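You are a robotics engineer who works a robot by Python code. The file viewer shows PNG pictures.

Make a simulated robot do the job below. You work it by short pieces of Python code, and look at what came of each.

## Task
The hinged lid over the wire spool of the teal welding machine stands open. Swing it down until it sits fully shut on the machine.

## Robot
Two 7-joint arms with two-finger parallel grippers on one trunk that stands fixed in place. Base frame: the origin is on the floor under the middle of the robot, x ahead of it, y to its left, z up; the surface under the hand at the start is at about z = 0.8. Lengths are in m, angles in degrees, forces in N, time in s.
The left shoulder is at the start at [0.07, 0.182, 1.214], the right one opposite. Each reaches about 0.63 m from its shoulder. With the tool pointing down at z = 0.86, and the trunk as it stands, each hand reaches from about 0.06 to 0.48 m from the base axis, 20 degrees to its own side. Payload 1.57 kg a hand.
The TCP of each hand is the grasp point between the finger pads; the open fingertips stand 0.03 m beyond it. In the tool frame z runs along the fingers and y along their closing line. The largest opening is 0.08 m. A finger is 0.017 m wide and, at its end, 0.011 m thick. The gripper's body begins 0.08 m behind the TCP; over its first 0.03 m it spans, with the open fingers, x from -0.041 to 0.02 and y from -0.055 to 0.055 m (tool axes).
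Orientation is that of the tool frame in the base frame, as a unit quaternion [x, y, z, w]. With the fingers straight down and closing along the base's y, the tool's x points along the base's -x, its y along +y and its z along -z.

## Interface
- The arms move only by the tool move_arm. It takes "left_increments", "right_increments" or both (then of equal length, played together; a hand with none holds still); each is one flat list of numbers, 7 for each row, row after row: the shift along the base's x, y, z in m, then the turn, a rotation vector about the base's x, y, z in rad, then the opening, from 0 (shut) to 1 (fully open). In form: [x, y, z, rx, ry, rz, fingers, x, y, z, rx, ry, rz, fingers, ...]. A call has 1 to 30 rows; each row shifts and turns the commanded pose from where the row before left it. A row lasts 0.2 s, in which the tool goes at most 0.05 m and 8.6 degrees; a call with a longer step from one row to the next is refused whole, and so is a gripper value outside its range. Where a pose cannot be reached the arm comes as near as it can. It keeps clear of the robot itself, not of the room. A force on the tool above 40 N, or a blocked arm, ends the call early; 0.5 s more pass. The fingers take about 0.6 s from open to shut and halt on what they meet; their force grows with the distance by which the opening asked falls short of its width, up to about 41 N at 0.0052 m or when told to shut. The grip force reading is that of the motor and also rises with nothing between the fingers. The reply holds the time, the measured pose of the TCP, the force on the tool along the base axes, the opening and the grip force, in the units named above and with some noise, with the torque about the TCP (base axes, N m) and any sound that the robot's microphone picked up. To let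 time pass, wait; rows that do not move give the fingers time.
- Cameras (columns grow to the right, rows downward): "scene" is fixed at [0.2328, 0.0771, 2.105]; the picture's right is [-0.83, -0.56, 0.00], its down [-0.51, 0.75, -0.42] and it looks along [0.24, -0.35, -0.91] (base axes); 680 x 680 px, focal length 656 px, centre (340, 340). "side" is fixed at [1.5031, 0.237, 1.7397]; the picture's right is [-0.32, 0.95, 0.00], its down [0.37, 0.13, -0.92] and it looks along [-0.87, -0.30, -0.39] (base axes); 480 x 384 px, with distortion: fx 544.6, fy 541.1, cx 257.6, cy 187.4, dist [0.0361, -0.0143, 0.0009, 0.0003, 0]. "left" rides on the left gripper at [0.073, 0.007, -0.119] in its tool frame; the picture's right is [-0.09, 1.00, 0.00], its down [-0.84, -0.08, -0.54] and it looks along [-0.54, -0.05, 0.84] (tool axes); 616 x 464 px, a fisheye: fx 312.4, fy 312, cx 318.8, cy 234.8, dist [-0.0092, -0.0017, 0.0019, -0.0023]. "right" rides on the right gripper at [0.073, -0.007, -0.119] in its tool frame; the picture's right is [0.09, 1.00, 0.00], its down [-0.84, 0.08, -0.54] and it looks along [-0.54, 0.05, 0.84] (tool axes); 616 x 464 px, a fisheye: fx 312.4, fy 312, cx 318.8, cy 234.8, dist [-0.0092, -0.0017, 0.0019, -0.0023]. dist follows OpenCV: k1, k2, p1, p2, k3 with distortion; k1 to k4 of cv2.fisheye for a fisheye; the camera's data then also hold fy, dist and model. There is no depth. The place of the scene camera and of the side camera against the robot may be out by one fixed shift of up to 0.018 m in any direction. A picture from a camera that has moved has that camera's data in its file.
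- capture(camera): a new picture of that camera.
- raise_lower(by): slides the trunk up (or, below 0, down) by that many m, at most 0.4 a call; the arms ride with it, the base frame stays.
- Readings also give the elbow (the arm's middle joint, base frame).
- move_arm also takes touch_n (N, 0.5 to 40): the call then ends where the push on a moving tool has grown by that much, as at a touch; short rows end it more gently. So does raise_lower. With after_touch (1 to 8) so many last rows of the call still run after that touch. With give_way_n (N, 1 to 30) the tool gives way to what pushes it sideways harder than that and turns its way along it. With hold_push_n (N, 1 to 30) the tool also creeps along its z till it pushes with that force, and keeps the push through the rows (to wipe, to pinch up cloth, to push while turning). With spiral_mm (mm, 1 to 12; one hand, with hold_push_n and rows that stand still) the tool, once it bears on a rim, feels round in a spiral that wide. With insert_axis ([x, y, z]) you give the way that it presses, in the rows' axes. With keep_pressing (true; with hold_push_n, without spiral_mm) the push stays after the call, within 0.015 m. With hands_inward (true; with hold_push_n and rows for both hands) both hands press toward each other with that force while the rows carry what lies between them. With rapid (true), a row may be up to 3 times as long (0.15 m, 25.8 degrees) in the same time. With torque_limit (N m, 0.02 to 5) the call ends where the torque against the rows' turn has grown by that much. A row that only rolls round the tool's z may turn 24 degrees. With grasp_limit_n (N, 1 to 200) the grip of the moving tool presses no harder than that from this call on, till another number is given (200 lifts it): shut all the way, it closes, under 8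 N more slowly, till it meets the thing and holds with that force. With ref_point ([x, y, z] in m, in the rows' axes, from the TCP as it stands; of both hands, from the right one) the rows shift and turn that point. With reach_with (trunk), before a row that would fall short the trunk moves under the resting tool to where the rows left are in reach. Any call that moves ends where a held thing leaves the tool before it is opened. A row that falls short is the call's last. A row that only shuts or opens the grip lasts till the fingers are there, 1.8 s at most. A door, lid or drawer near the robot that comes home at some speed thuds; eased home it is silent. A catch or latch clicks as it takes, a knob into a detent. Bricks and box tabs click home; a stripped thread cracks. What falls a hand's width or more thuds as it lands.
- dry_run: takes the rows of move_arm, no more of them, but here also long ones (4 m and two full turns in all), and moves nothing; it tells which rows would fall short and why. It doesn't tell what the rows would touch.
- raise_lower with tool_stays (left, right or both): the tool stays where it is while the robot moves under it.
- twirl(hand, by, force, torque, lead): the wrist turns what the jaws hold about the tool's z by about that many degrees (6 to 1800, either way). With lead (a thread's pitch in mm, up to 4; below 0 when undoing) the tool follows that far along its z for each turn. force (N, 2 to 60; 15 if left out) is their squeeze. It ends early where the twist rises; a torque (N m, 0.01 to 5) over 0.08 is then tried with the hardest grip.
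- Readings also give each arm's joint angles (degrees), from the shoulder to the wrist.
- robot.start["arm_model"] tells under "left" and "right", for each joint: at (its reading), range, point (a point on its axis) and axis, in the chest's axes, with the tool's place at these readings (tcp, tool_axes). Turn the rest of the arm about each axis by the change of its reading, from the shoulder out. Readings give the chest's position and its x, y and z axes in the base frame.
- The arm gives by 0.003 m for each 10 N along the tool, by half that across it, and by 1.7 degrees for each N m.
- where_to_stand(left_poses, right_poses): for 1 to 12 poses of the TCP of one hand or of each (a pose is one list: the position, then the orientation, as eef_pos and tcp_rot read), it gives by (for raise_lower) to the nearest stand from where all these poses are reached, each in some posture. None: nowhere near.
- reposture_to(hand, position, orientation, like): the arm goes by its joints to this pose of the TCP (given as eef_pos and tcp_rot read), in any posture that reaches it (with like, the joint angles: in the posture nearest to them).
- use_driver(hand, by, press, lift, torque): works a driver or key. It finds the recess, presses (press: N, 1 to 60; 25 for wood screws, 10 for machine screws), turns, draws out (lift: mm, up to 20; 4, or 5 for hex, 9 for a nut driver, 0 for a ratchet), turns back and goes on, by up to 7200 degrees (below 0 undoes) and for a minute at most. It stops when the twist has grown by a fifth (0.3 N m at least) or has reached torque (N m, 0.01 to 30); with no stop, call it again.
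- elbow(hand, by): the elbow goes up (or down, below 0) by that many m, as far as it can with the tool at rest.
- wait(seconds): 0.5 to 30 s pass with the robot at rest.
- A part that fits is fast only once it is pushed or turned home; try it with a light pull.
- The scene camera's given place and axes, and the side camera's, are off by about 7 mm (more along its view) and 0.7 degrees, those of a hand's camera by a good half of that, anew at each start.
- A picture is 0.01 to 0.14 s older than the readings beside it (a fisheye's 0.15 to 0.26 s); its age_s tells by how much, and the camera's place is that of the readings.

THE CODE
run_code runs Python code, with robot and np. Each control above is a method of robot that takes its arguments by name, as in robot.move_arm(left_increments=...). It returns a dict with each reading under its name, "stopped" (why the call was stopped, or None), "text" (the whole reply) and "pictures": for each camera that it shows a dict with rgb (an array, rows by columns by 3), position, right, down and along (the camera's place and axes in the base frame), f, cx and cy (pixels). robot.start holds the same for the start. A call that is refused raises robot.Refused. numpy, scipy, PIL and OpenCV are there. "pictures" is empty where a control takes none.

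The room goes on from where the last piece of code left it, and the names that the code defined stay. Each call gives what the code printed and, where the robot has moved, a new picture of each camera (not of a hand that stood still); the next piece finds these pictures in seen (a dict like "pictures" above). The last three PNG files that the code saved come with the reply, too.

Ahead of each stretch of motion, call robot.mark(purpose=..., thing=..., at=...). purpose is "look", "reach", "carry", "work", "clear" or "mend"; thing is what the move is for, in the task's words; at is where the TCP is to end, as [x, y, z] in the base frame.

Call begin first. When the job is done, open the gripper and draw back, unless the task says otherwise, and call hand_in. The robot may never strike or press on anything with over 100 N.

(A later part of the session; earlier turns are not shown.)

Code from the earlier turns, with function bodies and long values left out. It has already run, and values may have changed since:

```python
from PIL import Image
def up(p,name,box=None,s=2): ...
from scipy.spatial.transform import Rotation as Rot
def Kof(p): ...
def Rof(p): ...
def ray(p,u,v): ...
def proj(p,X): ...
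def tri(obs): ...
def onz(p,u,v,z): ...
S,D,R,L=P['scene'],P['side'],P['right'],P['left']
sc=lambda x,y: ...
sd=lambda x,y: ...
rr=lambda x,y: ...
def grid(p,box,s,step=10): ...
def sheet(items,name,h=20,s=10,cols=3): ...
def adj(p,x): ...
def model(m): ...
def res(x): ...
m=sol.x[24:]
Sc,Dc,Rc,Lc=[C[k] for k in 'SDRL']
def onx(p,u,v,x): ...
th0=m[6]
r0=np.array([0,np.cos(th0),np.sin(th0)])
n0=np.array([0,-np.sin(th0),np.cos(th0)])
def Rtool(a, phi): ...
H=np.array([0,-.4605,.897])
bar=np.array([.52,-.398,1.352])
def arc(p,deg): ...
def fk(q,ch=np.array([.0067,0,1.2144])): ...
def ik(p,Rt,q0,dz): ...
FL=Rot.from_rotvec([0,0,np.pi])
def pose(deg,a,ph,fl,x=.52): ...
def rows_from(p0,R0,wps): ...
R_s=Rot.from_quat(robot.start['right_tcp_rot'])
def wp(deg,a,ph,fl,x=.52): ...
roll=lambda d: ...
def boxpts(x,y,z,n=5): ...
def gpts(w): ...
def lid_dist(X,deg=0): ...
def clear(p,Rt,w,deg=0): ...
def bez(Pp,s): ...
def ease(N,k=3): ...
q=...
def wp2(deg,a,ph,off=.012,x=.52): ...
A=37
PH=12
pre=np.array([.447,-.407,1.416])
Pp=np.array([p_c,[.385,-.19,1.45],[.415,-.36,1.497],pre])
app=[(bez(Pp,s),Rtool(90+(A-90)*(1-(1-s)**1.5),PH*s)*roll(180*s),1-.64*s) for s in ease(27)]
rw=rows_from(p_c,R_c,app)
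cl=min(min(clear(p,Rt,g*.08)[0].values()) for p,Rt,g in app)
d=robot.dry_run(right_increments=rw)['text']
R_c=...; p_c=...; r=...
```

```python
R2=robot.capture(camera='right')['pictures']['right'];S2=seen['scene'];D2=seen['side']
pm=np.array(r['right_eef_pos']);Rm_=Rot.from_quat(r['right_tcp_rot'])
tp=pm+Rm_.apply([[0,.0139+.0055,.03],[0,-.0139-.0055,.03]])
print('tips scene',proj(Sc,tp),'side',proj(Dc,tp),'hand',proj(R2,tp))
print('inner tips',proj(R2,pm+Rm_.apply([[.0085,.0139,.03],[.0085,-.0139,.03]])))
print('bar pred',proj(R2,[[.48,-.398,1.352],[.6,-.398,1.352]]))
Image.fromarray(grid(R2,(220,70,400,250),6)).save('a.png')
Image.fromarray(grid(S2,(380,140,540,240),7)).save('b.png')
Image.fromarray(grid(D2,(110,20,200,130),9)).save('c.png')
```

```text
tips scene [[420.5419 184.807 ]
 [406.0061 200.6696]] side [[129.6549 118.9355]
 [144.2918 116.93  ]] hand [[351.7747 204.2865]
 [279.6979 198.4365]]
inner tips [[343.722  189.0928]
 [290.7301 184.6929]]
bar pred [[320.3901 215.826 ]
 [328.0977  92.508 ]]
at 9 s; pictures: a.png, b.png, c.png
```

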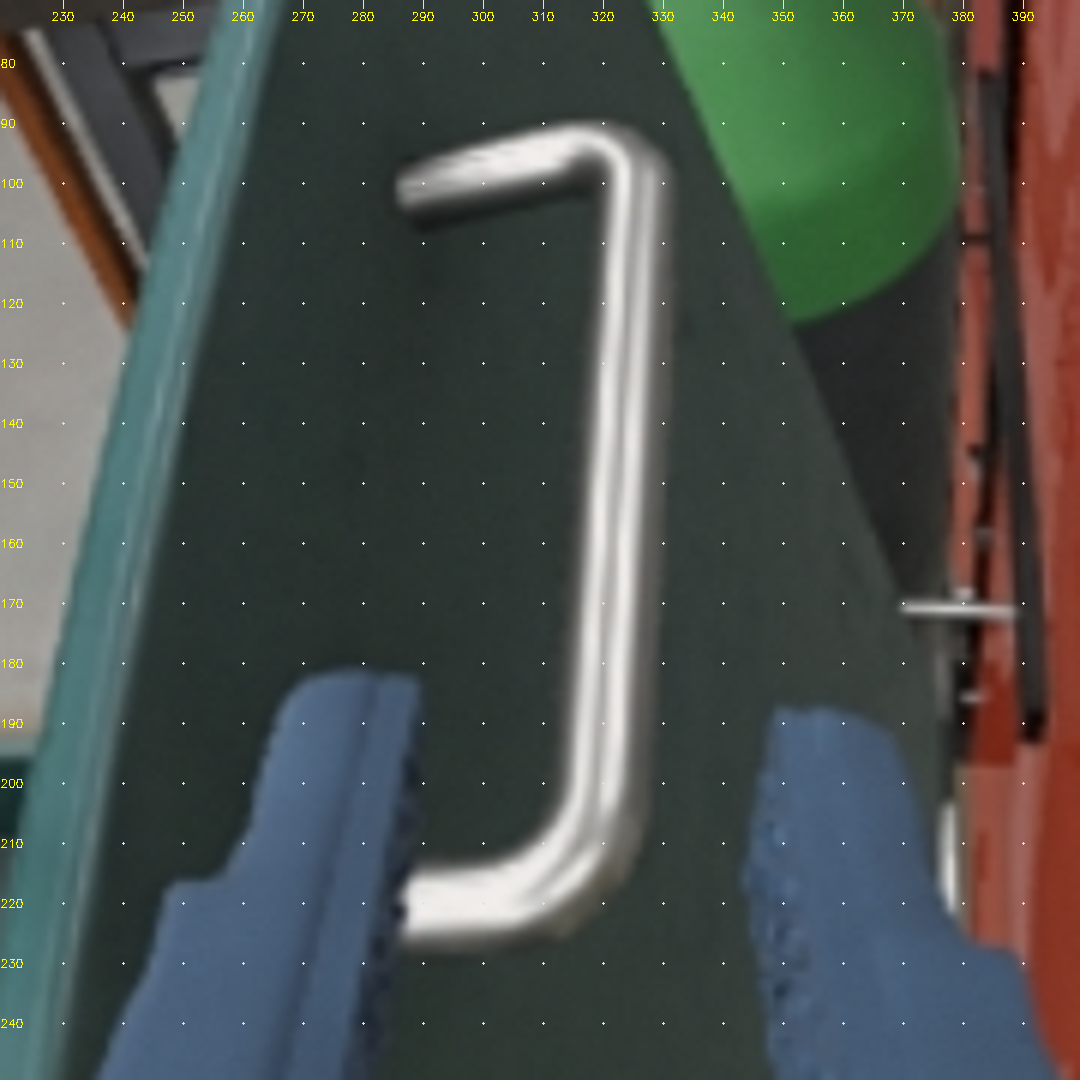

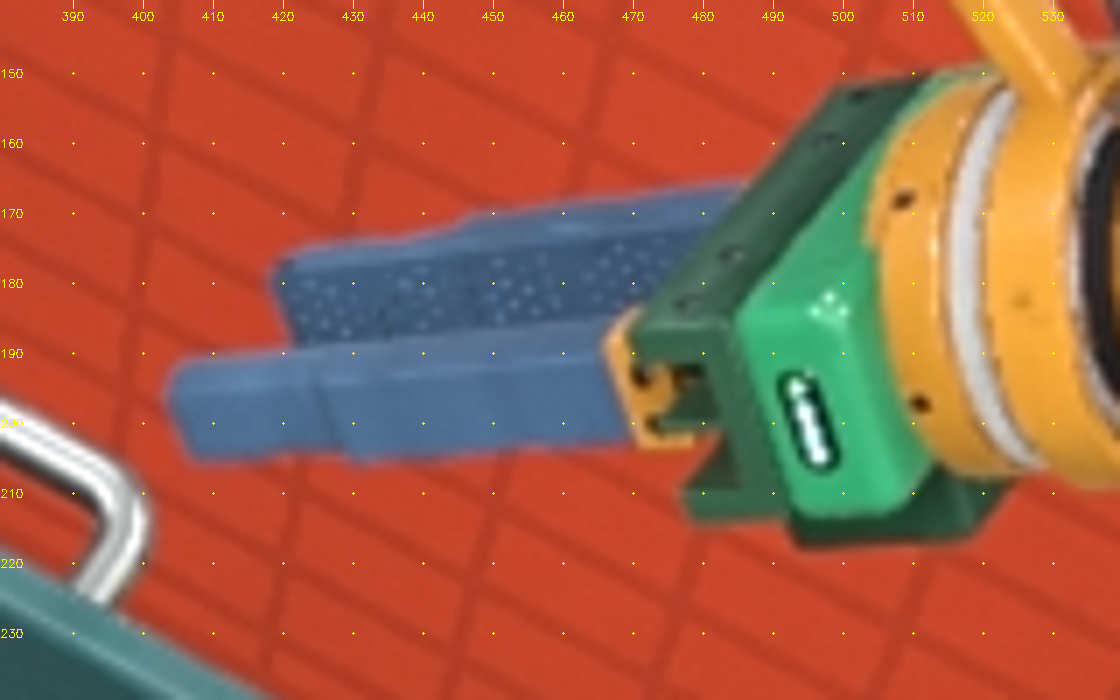

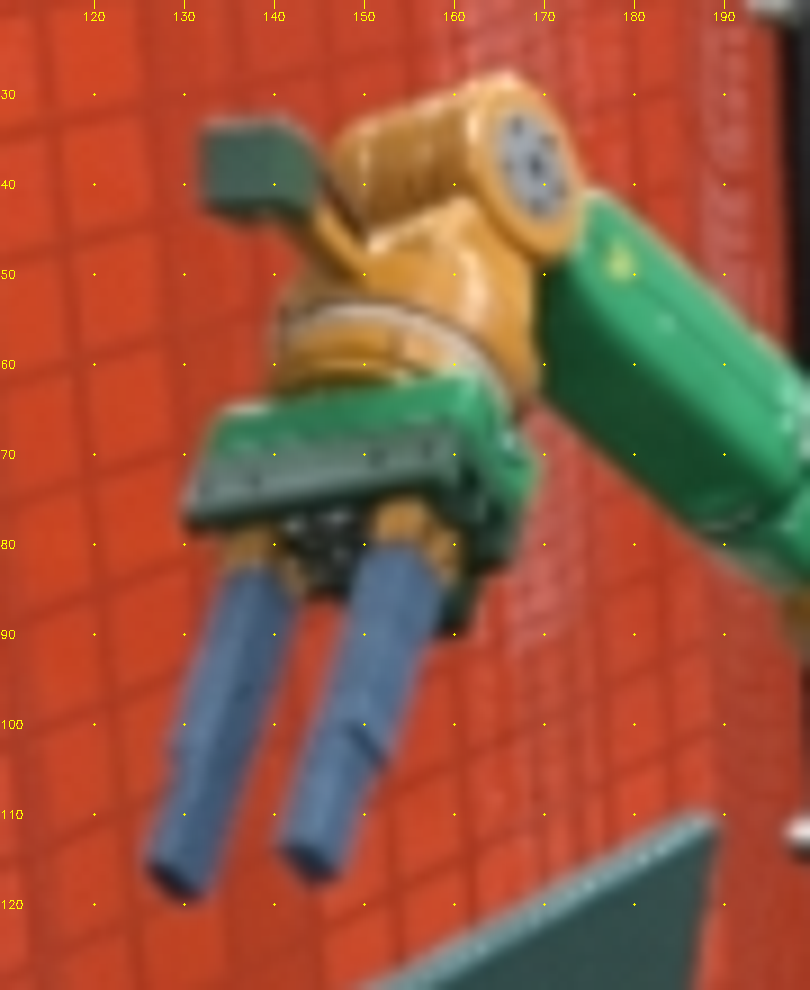

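```python
a_,e1=tri([(Sc,329.7,173.2),(R2,326.3,94)]);b_,e2=tri([(Sc,401,212),(R2,319.5,219.5)]);print(a_,e1,b_,e2)
for X in(a_,b_,onx(R2,288,103,a_[0])): print(X,(X-H)@r0,(X-H)@n0)
# lid's outer top edge seen from the hand
print([onz(R2,u,v,1.385) for u,v in[(265,75),(252,130),(243,175)]])
```

```text
[ 0.5985 -0.3965  1.3517] [array([0. , 0.1]), array([ 0., -0.])] [ 0.4789 -0.3974  1.3506] [array([0.5, 0.6]), array([ 0.2, -1.4])]
[ 0.5985 -0.3965  1.3517] 0.4578419854522875 0.03505433435550138
[ 0.4789 -0.3974  1.3506] 0.4565744947942722 0.03569734868803495
[ 0.5985 -0.3601  1.3433] 0.4574247141558076 -0.002352015340341764
[array([ 0.5928, -0.3503,  1.385 ]), array([ 0.5322, -0.3508,  1.385 ]), array([ 0.4946, -0.3512,  1.385 ])]
at 9 s; pictures: none, as the robot has not moved
```

```python
bar=np.array([.52,-.3972,1.351])
def seg_d(X,a,b):
    t=np.clip((X-a)@(b-a)/((b-a)@(b-a)),0,1);return np.linalg.norm(X-a-t[:,None]*(b-a),axis=1).min()-.005
pg,Rg=wp2(0,A,PH,off=.010)
W=[(p_c+(pg-p_c)*s,Rg,.36) for s in ease(8,2)]
ok=True
for p,Rt,g in W:
    F=Rt.apply(np.vstack([boxpts((-.009,.009),(s*.014,s*.025),(-.03,.03),9) for s in(1,-1)]))+p
    c=(lid_dist(F),seg_d(F,a_,b_),seg_d(F,b_,b_-.037*n0),clear(p,Rt,.028)[0]['body']);print(p,np.round(c,4));ok&=min(c)>.003
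if ok:
    robot.mark(purpose="reach",thing="handle of the hinged lid",at=[float(v) for v in pg])
    r=robot.move_arm(right_increments=rows_from(p_c,R_c,W));p_c,R_c=pg,Rg
    def show(r): print({k.replace('right_',''):v for k,v in r.items() if k.startswith('right_') or k in('stopped','time','chest position') or 'sound' in k})
    show(r)
    if not r['stopped'] and np.linalg.norm(r['right_contact_force'])<4 and np.linalg.norm(np.array(r['right_eef_pos'])-pg)<.005:
        r=robot.move_arm(right_increments=[0,0,0,0,0,0,0],grasp_limit_n=25);print(r['text'])
```

```text
[ 0.4516 -0.4064  1.4118] [0.0245 0.0338 0.0338 0.059 ]
[ 0.4609 -0.4052  1.4033] [0.0214 0.0249 0.0249 0.051 ]
[ 0.4702 -0.4039  1.3949] [0.0184 0.0174 0.0195 0.042 ]
[ 0.4795 -0.4027  1.3864] [0.0154 0.0111 0.0185 0.034 ]
[ 0.4888 -0.4015  1.378 ] [0.0124 0.0078 0.0177 0.025 ]
[ 0.4981 -0.4003  1.3696] [0.0094 0.0082 0.0169 0.017 ]
[ 0.5074 -0.3991  1.3611] [0.0064 0.0087 0.0156 0.009 ]
[ 0.512  -0.3985  1.3569] [0.0049 0.0088 0.015  0.006 ]
{'stopped': None, 'time': 10.4, 'eef_pos': [0.5097, -0.3973, 1.3571], 'tcp_rot': [0.89, -0.046, 0.443, -0.094], 'contact_force': [-0.1, 0.3, 0.5], 'moment': [0.02, 0.01, -0.02], 'width': 0.0278, 'finger_force': 0.1, 'joint angles': [136.8, 55.2, -117.6, 42.7, -59.2, 67.3, -10.3], 'elbow': [0.1743, -0.3499, 1.389], 'chest position': [0.003, -0.0022, 1.2951]}
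time: 11.6
left_eef_pos: [0.3362, 0.1824, 1.3757]
left_tcp_rot: [-0.001, 1.0, 0.0, 0.0]
left_contact_force: [0.5, -0.7, 0.0]
left_mean force: [0.27, -0.04, 0.0]
left_moment: [-0.01, -0.04, 0.01]
left_width: 0.08
left_finger_force: 0.1
left_joint angles: [157.0, 18.8, -137.1, 55.1, -32.3, 115.4, -157.5]
left_elbow: [0.1675, 0.2392, 1.483]
right_eef_pos: [0.5097, -0.3978, 1.3594]
right_tcp_rot: [0.891, -0.049, 0.443, -0.092]
right_contact_force: [0.1, 1.9, -0.5]
right_mean force: [0.04, 0.17, 0.23]
right_moment: [-0.05, -0.01, -0.4]
right_width: 0.0117
right_finger_force: 23.0
right_joint angles: [136.7, 54.8, -117.8, 42.5, -59.5, 67.2, -9.7]
right_elbow: [0.1747, -0.3508, 1.3916]
right joints allow a turn about the tool's z of: [190.0, -160.0]
trunk travel left (down, up): [-0.932, 0.008]
chest position: [0.0033, 0.0002, 1.2936]
chest axes: [[1.0, 0.0001, -0.0022], [-0.0001, 1.0, 0.0004], [0.0022, -0.0004, 1.0]]
at 12 s; pictures: scene, right, side
```

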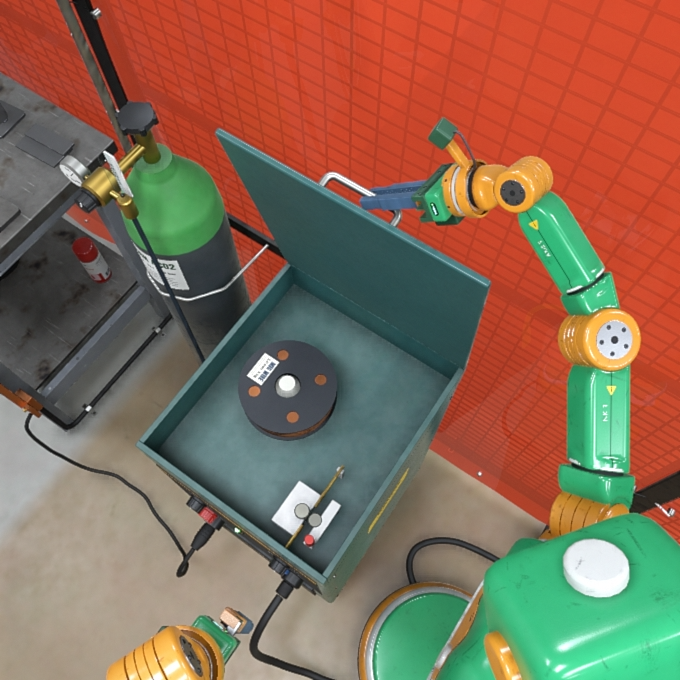

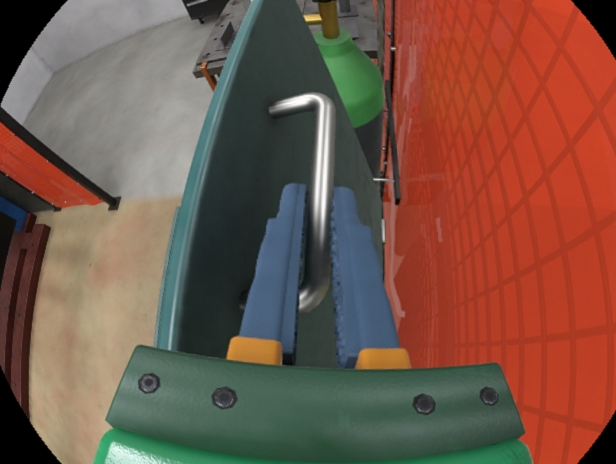

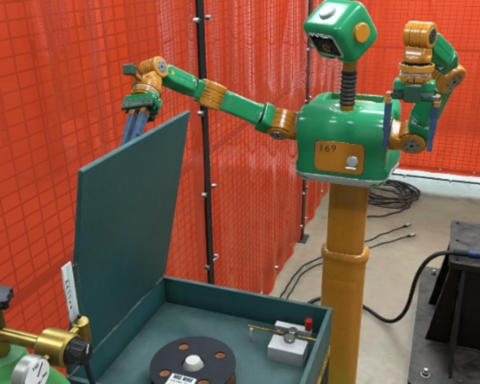

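```python
offt=Rg.inv().apply(bar-pg)
def phi_of(d): return PH-17*(1-np.exp(-d/17))
def cmd(d,corr=np.zeros(3)):
    Rt=Rtool(A,phi_of(d))*FL;return arc(bar,d)+corr-Rt.apply(offt),Rt
print(robot.dry_run(right_increments=rows_from(p_c,R_c,[(*cmd(d),0) for d in np.linspace(0,79,21)[1:]]))['text'])
def rep(r,d):
    show(r);th=th0-np.radians(d);rr_=np.array([0,np.cos(th),np.sin(th)]);nn=np.array([0,-np.sin(th),np.cos(th)])
    f=np.array(r['right_contact_force']);print('radial',(f@rr_).round(1),'normal',(f@nn).round(1),'pos err',np.array(r['right_eef_pos'])-p_c)
    print([l for l in r['text'].split('\n') if not l.startswith(('left_','right_','chest','time','trunk'))])
robot.mark(purpose="work",thing="hinged lid over the wire spool",at=[float(v) for v in cmd(77.6)[0]])
W=[(*cmd(22*s),0) for s in ease(12)]
r=robot.move_arm(right_increments=rows_from(p_c,R_c,W));p_c,R_c=W[-1][:2];rep(r,22)
```

```text
every row is in reach
{'stopped': None, 'time': 15.1, 'eef_pos': [0.5098, -0.2292, 1.3018], 'tcp_rot': [0.895, -0.001, 0.446, 0.004], 'contact_force': [-0.8, 2.6, 0.5], 'moment': [-0.01, -0.18, -0.24], 'width': 0.0117, 'finger_force': 23.2, 'joint angles': [139.5, 52.6, -121.7, 99.9, -99.7, 56.9, 50.8], 'elbow': [0.176, -0.3443, 1.4007], 'chest position': [0.0045, 0.0009, 1.2943]}
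radial 1.9 normal -1.9 pos err [-0.0022  0.0025  0.0016]
["right joints allow a turn about the tool's z of: [120.0, -220.0]"]
at 15 s; pictures: scene, right, side
```

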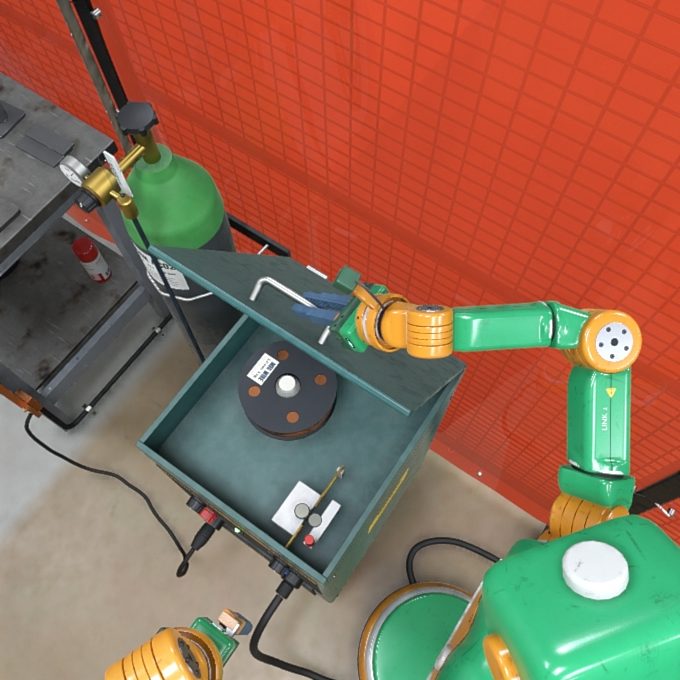

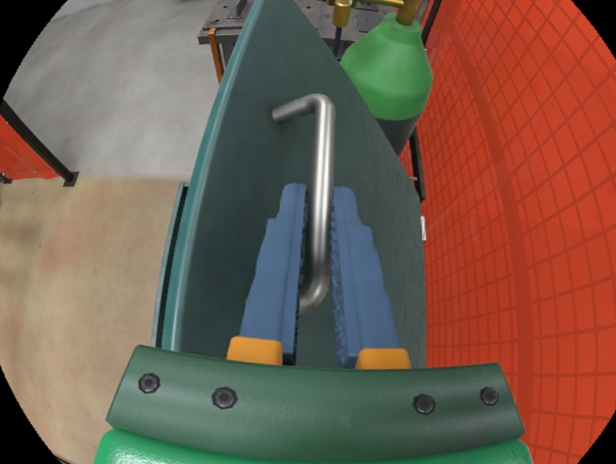

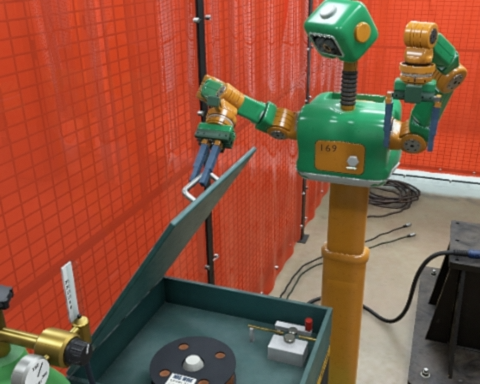

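```python
W=[(*cmd(22+51.5*s),0) for s in ease(24,4)]
r=robot.move_arm(right_increments=rows_from(p_c,R_c,W));p_c,R_c=W[-1][:2];rep(r,73.5)
```

```text
{'stopped': None, 'time': 20.4, 'eef_pos': [0.5112, -0.0063, 0.9694], 'tcp_rot': [0.894, 0.019, 0.445, 0.041], 'contact_force': [-0.4, -2.9, -0.9], 'moment': [-0.05, -0.13, -0.05], 'width': 0.0117, 'finger_force': 22.7, 'joint angles': [76.6, -8.5, -132.6, 62.4, -150.3, 58.0, 114.7], 'elbow': [0.2737, -0.1343, 1.2285], 'chest position': [0.0048, -0.0006, 1.2938]}
radial -3.0 normal -0.7 pos err [-0.0008  0.0004 -0.0018]
["right joints allow a turn about the tool's z of: [70.0, -290.0]"]
at 20 s; pictures: scene, right, side
```

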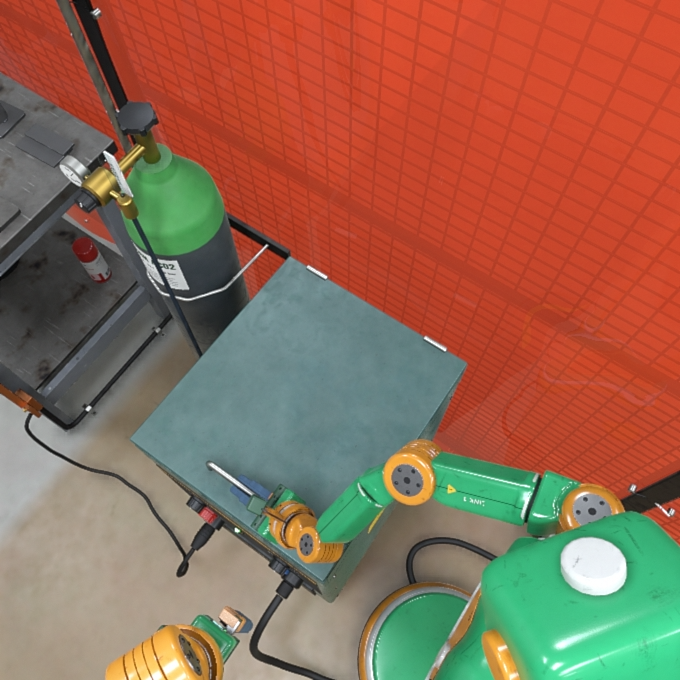

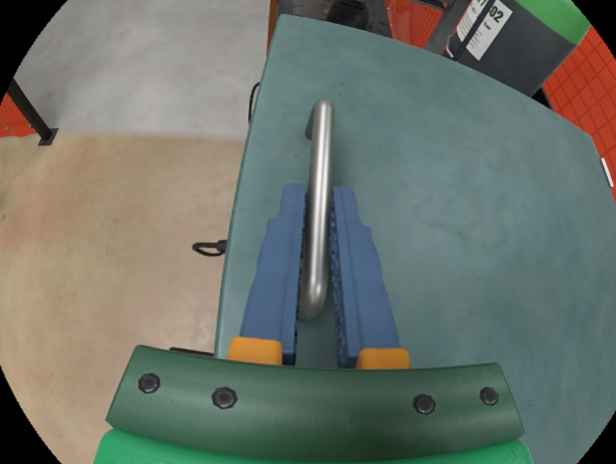

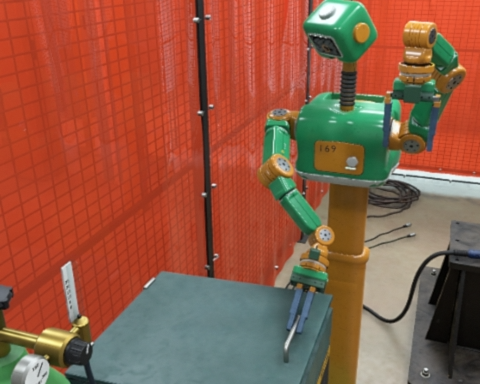

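```python
print(tri([(Sc,131.5,439.5),(seen['right'],280,14)]))
W=[(*cmd(d,np.array([0,-.0005,0])),0) for d in np.linspace(73.5,78.9,13)[1:]]
rw=rows_from(p_c,R_c,W);print(robot.dry_run(right_increments=rw)['text'])
r=robot.move_arm(right_increments=rw,touch_n=10);p_c=np.array(r['right_eef_pos']);R_c=Rot.from_quat(r['right_tcp_rot']);rep(r,77.6)
Lx=robot.capture(camera='left')['pictures']['left'];up(Lx,'a.png',(50,60,320,300),4)
```

```text
(array([0.7525, 0.0367, 0.9295]), [array([-0.6,  1. ]), array([ 2.1, -0.1])])
every row is in reach
{'stopped': "stopped in row 10 (right hand): the force on the tool changed by as much as was asked; the commanded pose now lies on the row's line, as far along as the tool got", 'time': 22.9, 'eef_pos': [0.5106, -0.003, 0.9459], 'tcp_rot': [0.894, 0.02, 0.446, 0.042], 'contact_force': [-3.5, -2.8, 3.0], 'moment': [0.04, -0.16, 0.1], 'width': 0.0117, 'finger_force': 22.4, 'joint angles': [67.9, -10.9, -130.5, 49.6, -154.6, 53.5, 111.4], 'elbow': [0.26, -0.1249, 1.2033], 'chest position': [0.0008, 0.0007, 1.2942]}
radial -2.8 normal 3.0 pos err [0. 0. 0.]
["right joints allow a turn about the tool's z of: [70.0, -290.0]", "stopped in row 10 (right hand): the force on the tool changed by as much as was asked; the commanded pose now lies on the row's line, as far along as the tool got"]
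at 23 s; pictures: scene, right, side, a.png
```

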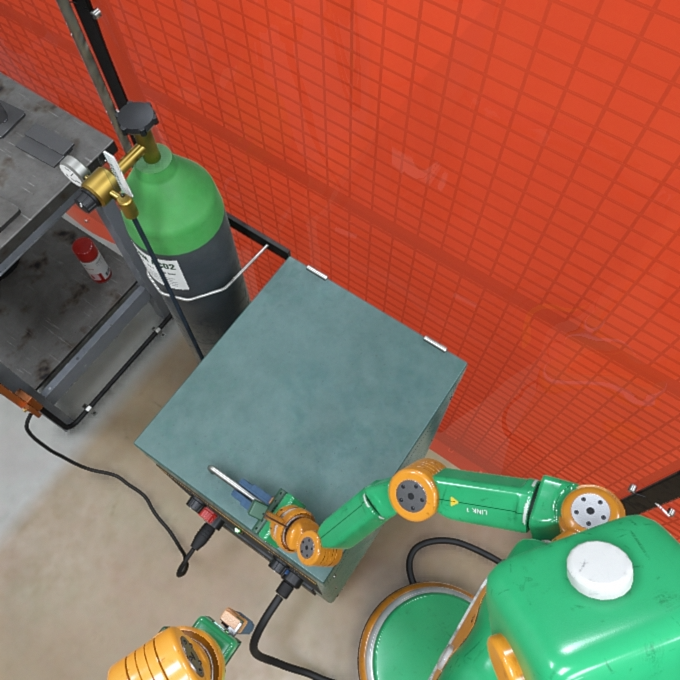

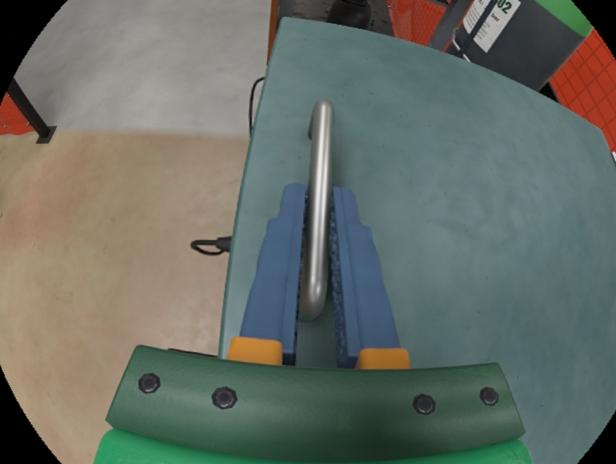

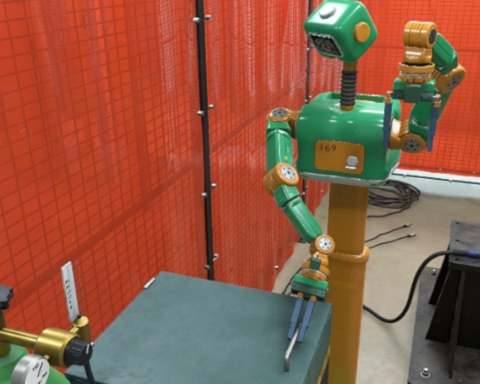

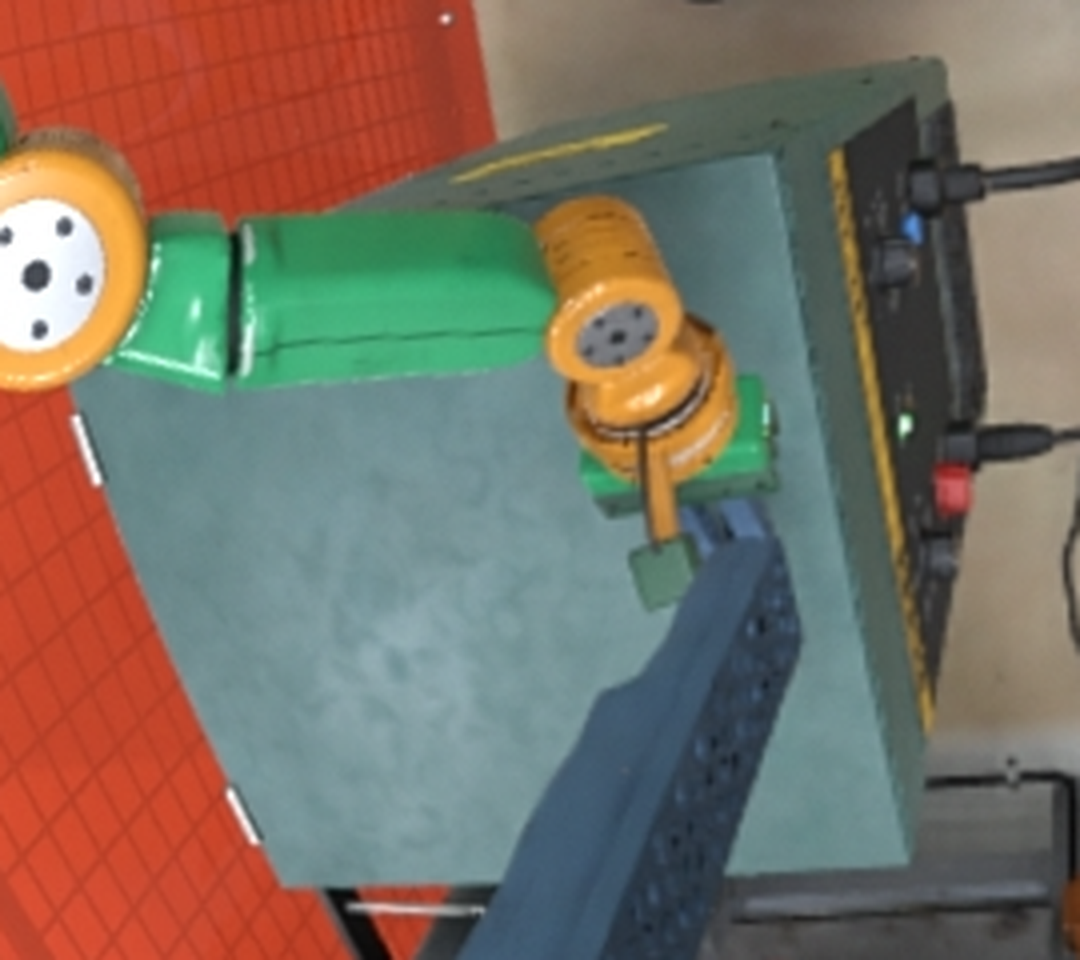

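```python
def avg(cam,n=6):
    ps=[robot.capture(camera=cam)['pictures'][cam] for _ in range(n)];p=dict(ps[-1]);p['rgb']=np.mean([q['rgb'] for q in ps],0).astype(np.uint8);return p
S3,D3,L3=avg('scene'),avg('side'),avg('left')
M=model(m)
for k in('hn','hf','fn','ff'): print(k,proj(Sc,M[k]+[0,0,.01]),proj(Dc,M[k]+[0,0,.01]))
sheet([(S3,138,444),(S3,325,580),(S3,290,260),(S3,465,366),(D3,331,300),(D3,162,273),(D3,318,362),(L3,243,99),(L3,277,275)],'a.png')
Image.fromarray(np.hstack([grid(D,(280,280,350,384),8),grid(D3,(280,280,350,384),8)])).save('b.png')
```

```text
hn [[465.0687 365.8879]] [[163.1348 271.619 ]]
hf [[287.2456 258.8617]] [[ 66.6836 373.7895]]
fn [[322.6501 583.3193]] [[331.8379 304.0005]]
ff [[132.9464 443.7827]] [[285.0155 432.2814]]
at 23 s; pictures: a.png, b.png
```

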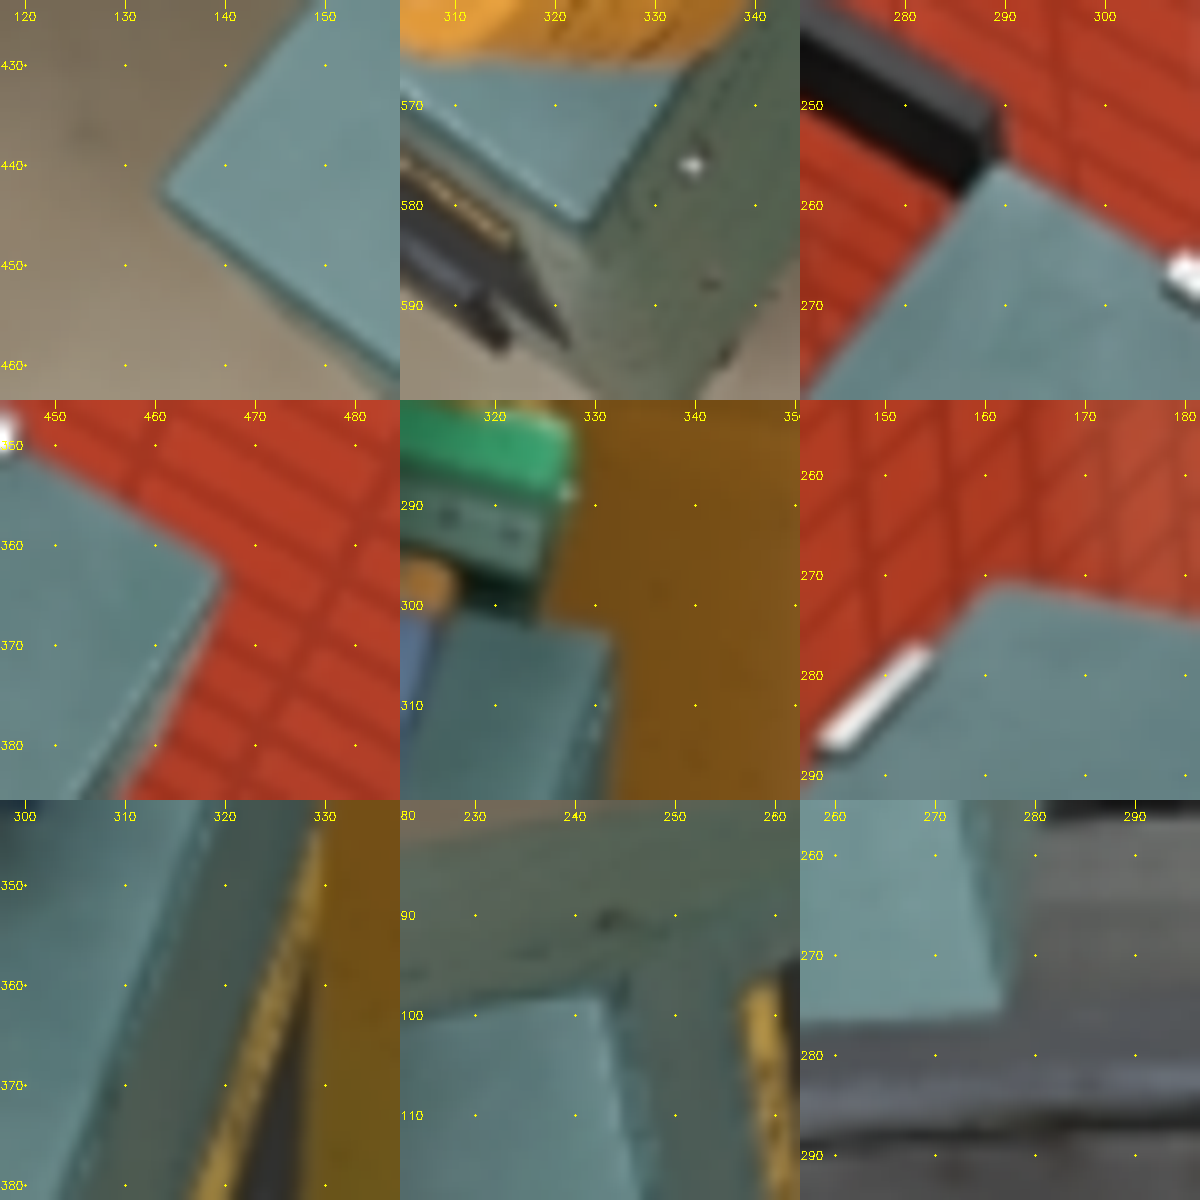

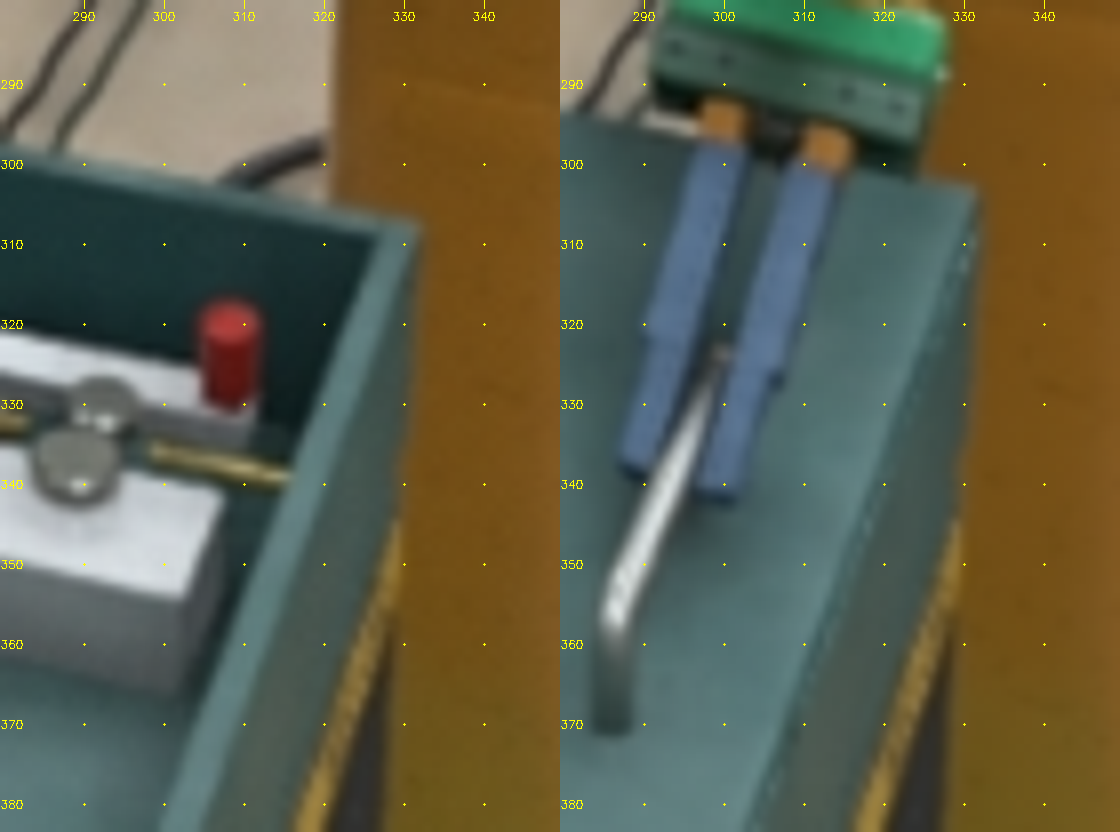

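```python
def edge_v(p,u,v0):
    im=p['rgb'].astype(float);s=(im[:,u,0]-im[:,u,2]);v=np.arange(int(v0)-5,int(v0)+6);g=np.maximum(0,s[v]-s[v+1])**2
    return ((v+.5)*g).sum()/g.sum()
def level(Dn):
    for u0 in(170,182,194,222,240,256,324):
        o=[]
        for u in range(u0,u0+6):
            v0=275.3+(u-163.5)*32/168.8
            o.append(onx(Dc,u,edge_v(Dn,u,v0-4.4),.3215)[2]-onx(Dc,u,edge_v(D,u,v0),.3215)[2])
        print('y',onx(Dc,u,v0,.3215)[1].round(2),'top over rim mm',round(np.median(o)*1000,1))
level(D3)
```

```text
y -0.41 top over rim mm 13.1
y -0.38 top over rim mm 13.1
y -0.34 top over rim mm 13.6
y -0.26 top over rim mm 12.9
y -0.2 top over rim mm 12.7
y -0.16 top over rim mm 13.0
y 0.03 top over rim mm 12.7
at 23 s; pictures: none, as the robot has not moved
```

```python
end=np.array([.42,-.06,1.10])
robot.mark(purpose="clear",thing="hinged lid over the wire spool",at=[float(v) for v in end])
Pp=np.array([p_c,p_c+[-.025,0,.045],p_c+[-.06,-.02,.11],end])
W=[(p_c,R_c,.5)]+[(bez(Pp,s),R_c,min(1,.5+s)) for s in ease(9,3)]
rw=rows_from(p_c,R_c,W);d=robot.dry_run(right_increments=rw)['text'];print(d)
if 'every row' in d:
    r=robot.move_arm(right_increments=rw);p_c=end;rep(r,77.6)
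    level(avg('side'))
```

```text
every row is in reach
{'stopped': None, 'time': 26.4, 'eef_pos': [0.4194, -0.06, 1.0989], 'tcp_rot': [0.895, 0.019, 0.444, 0.038], 'contact_force': [-0.2, 0.3, 0.0], 'moment': [-0.01, 0.0, -0.02], 'width': 0.0797, 'finger_force': 0.1, 'joint angles': [101.4, 15.5, -121.0, 125.2, -144.8, 88.3, 119.9], 'elbow': [0.2831, -0.2192, 1.3256], 'chest position': [0.0038, -0.0001, 1.2953]}
radial 0.3 normal -0.0 pos err [-0.0006  0.     -0.0011]
["right joints allow a turn about the tool's z of: [80.0, -320.0]"]
y -0.41 top over rim mm 13.1
y -0.38 top over rim mm 13.0
y -0.34 top over rim mm 13.7
y -0.26 top over rim mm 12.9
y -0.2 top over rim mm 12.6
y -0.16 top over rim mm 12.9
y 0.03 top over rim mm 13.1
at 26 s; pictures: scene, right, side
```

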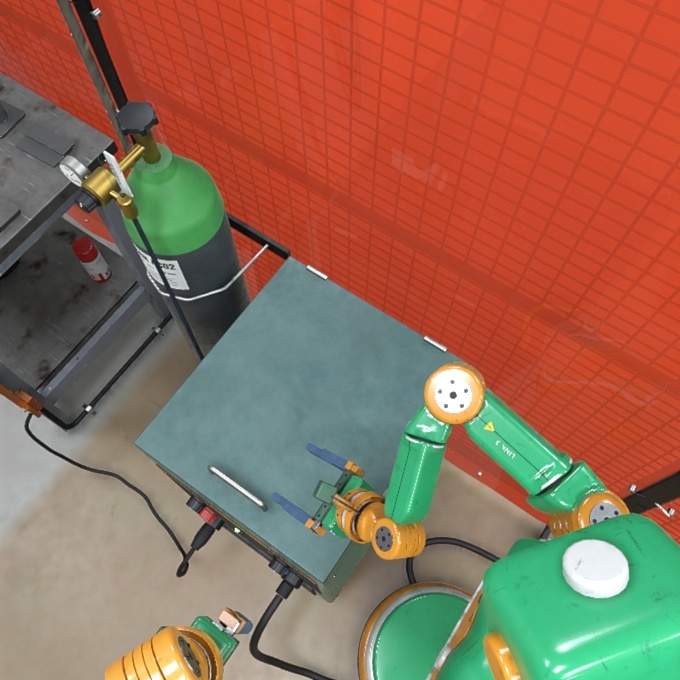

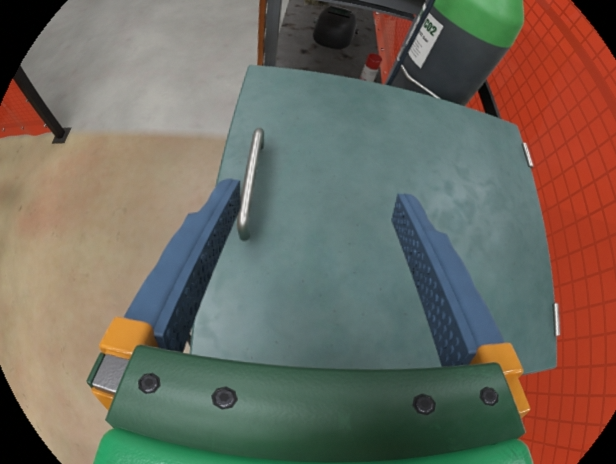

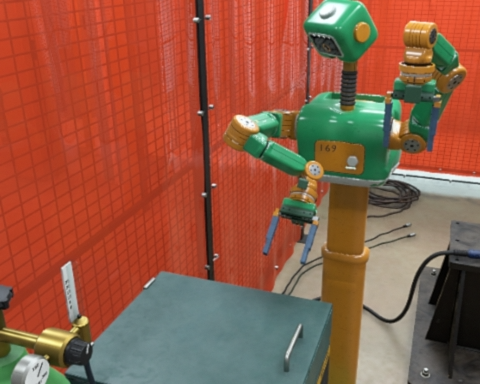

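Request:
hand_in()

```text
Handed in.
```

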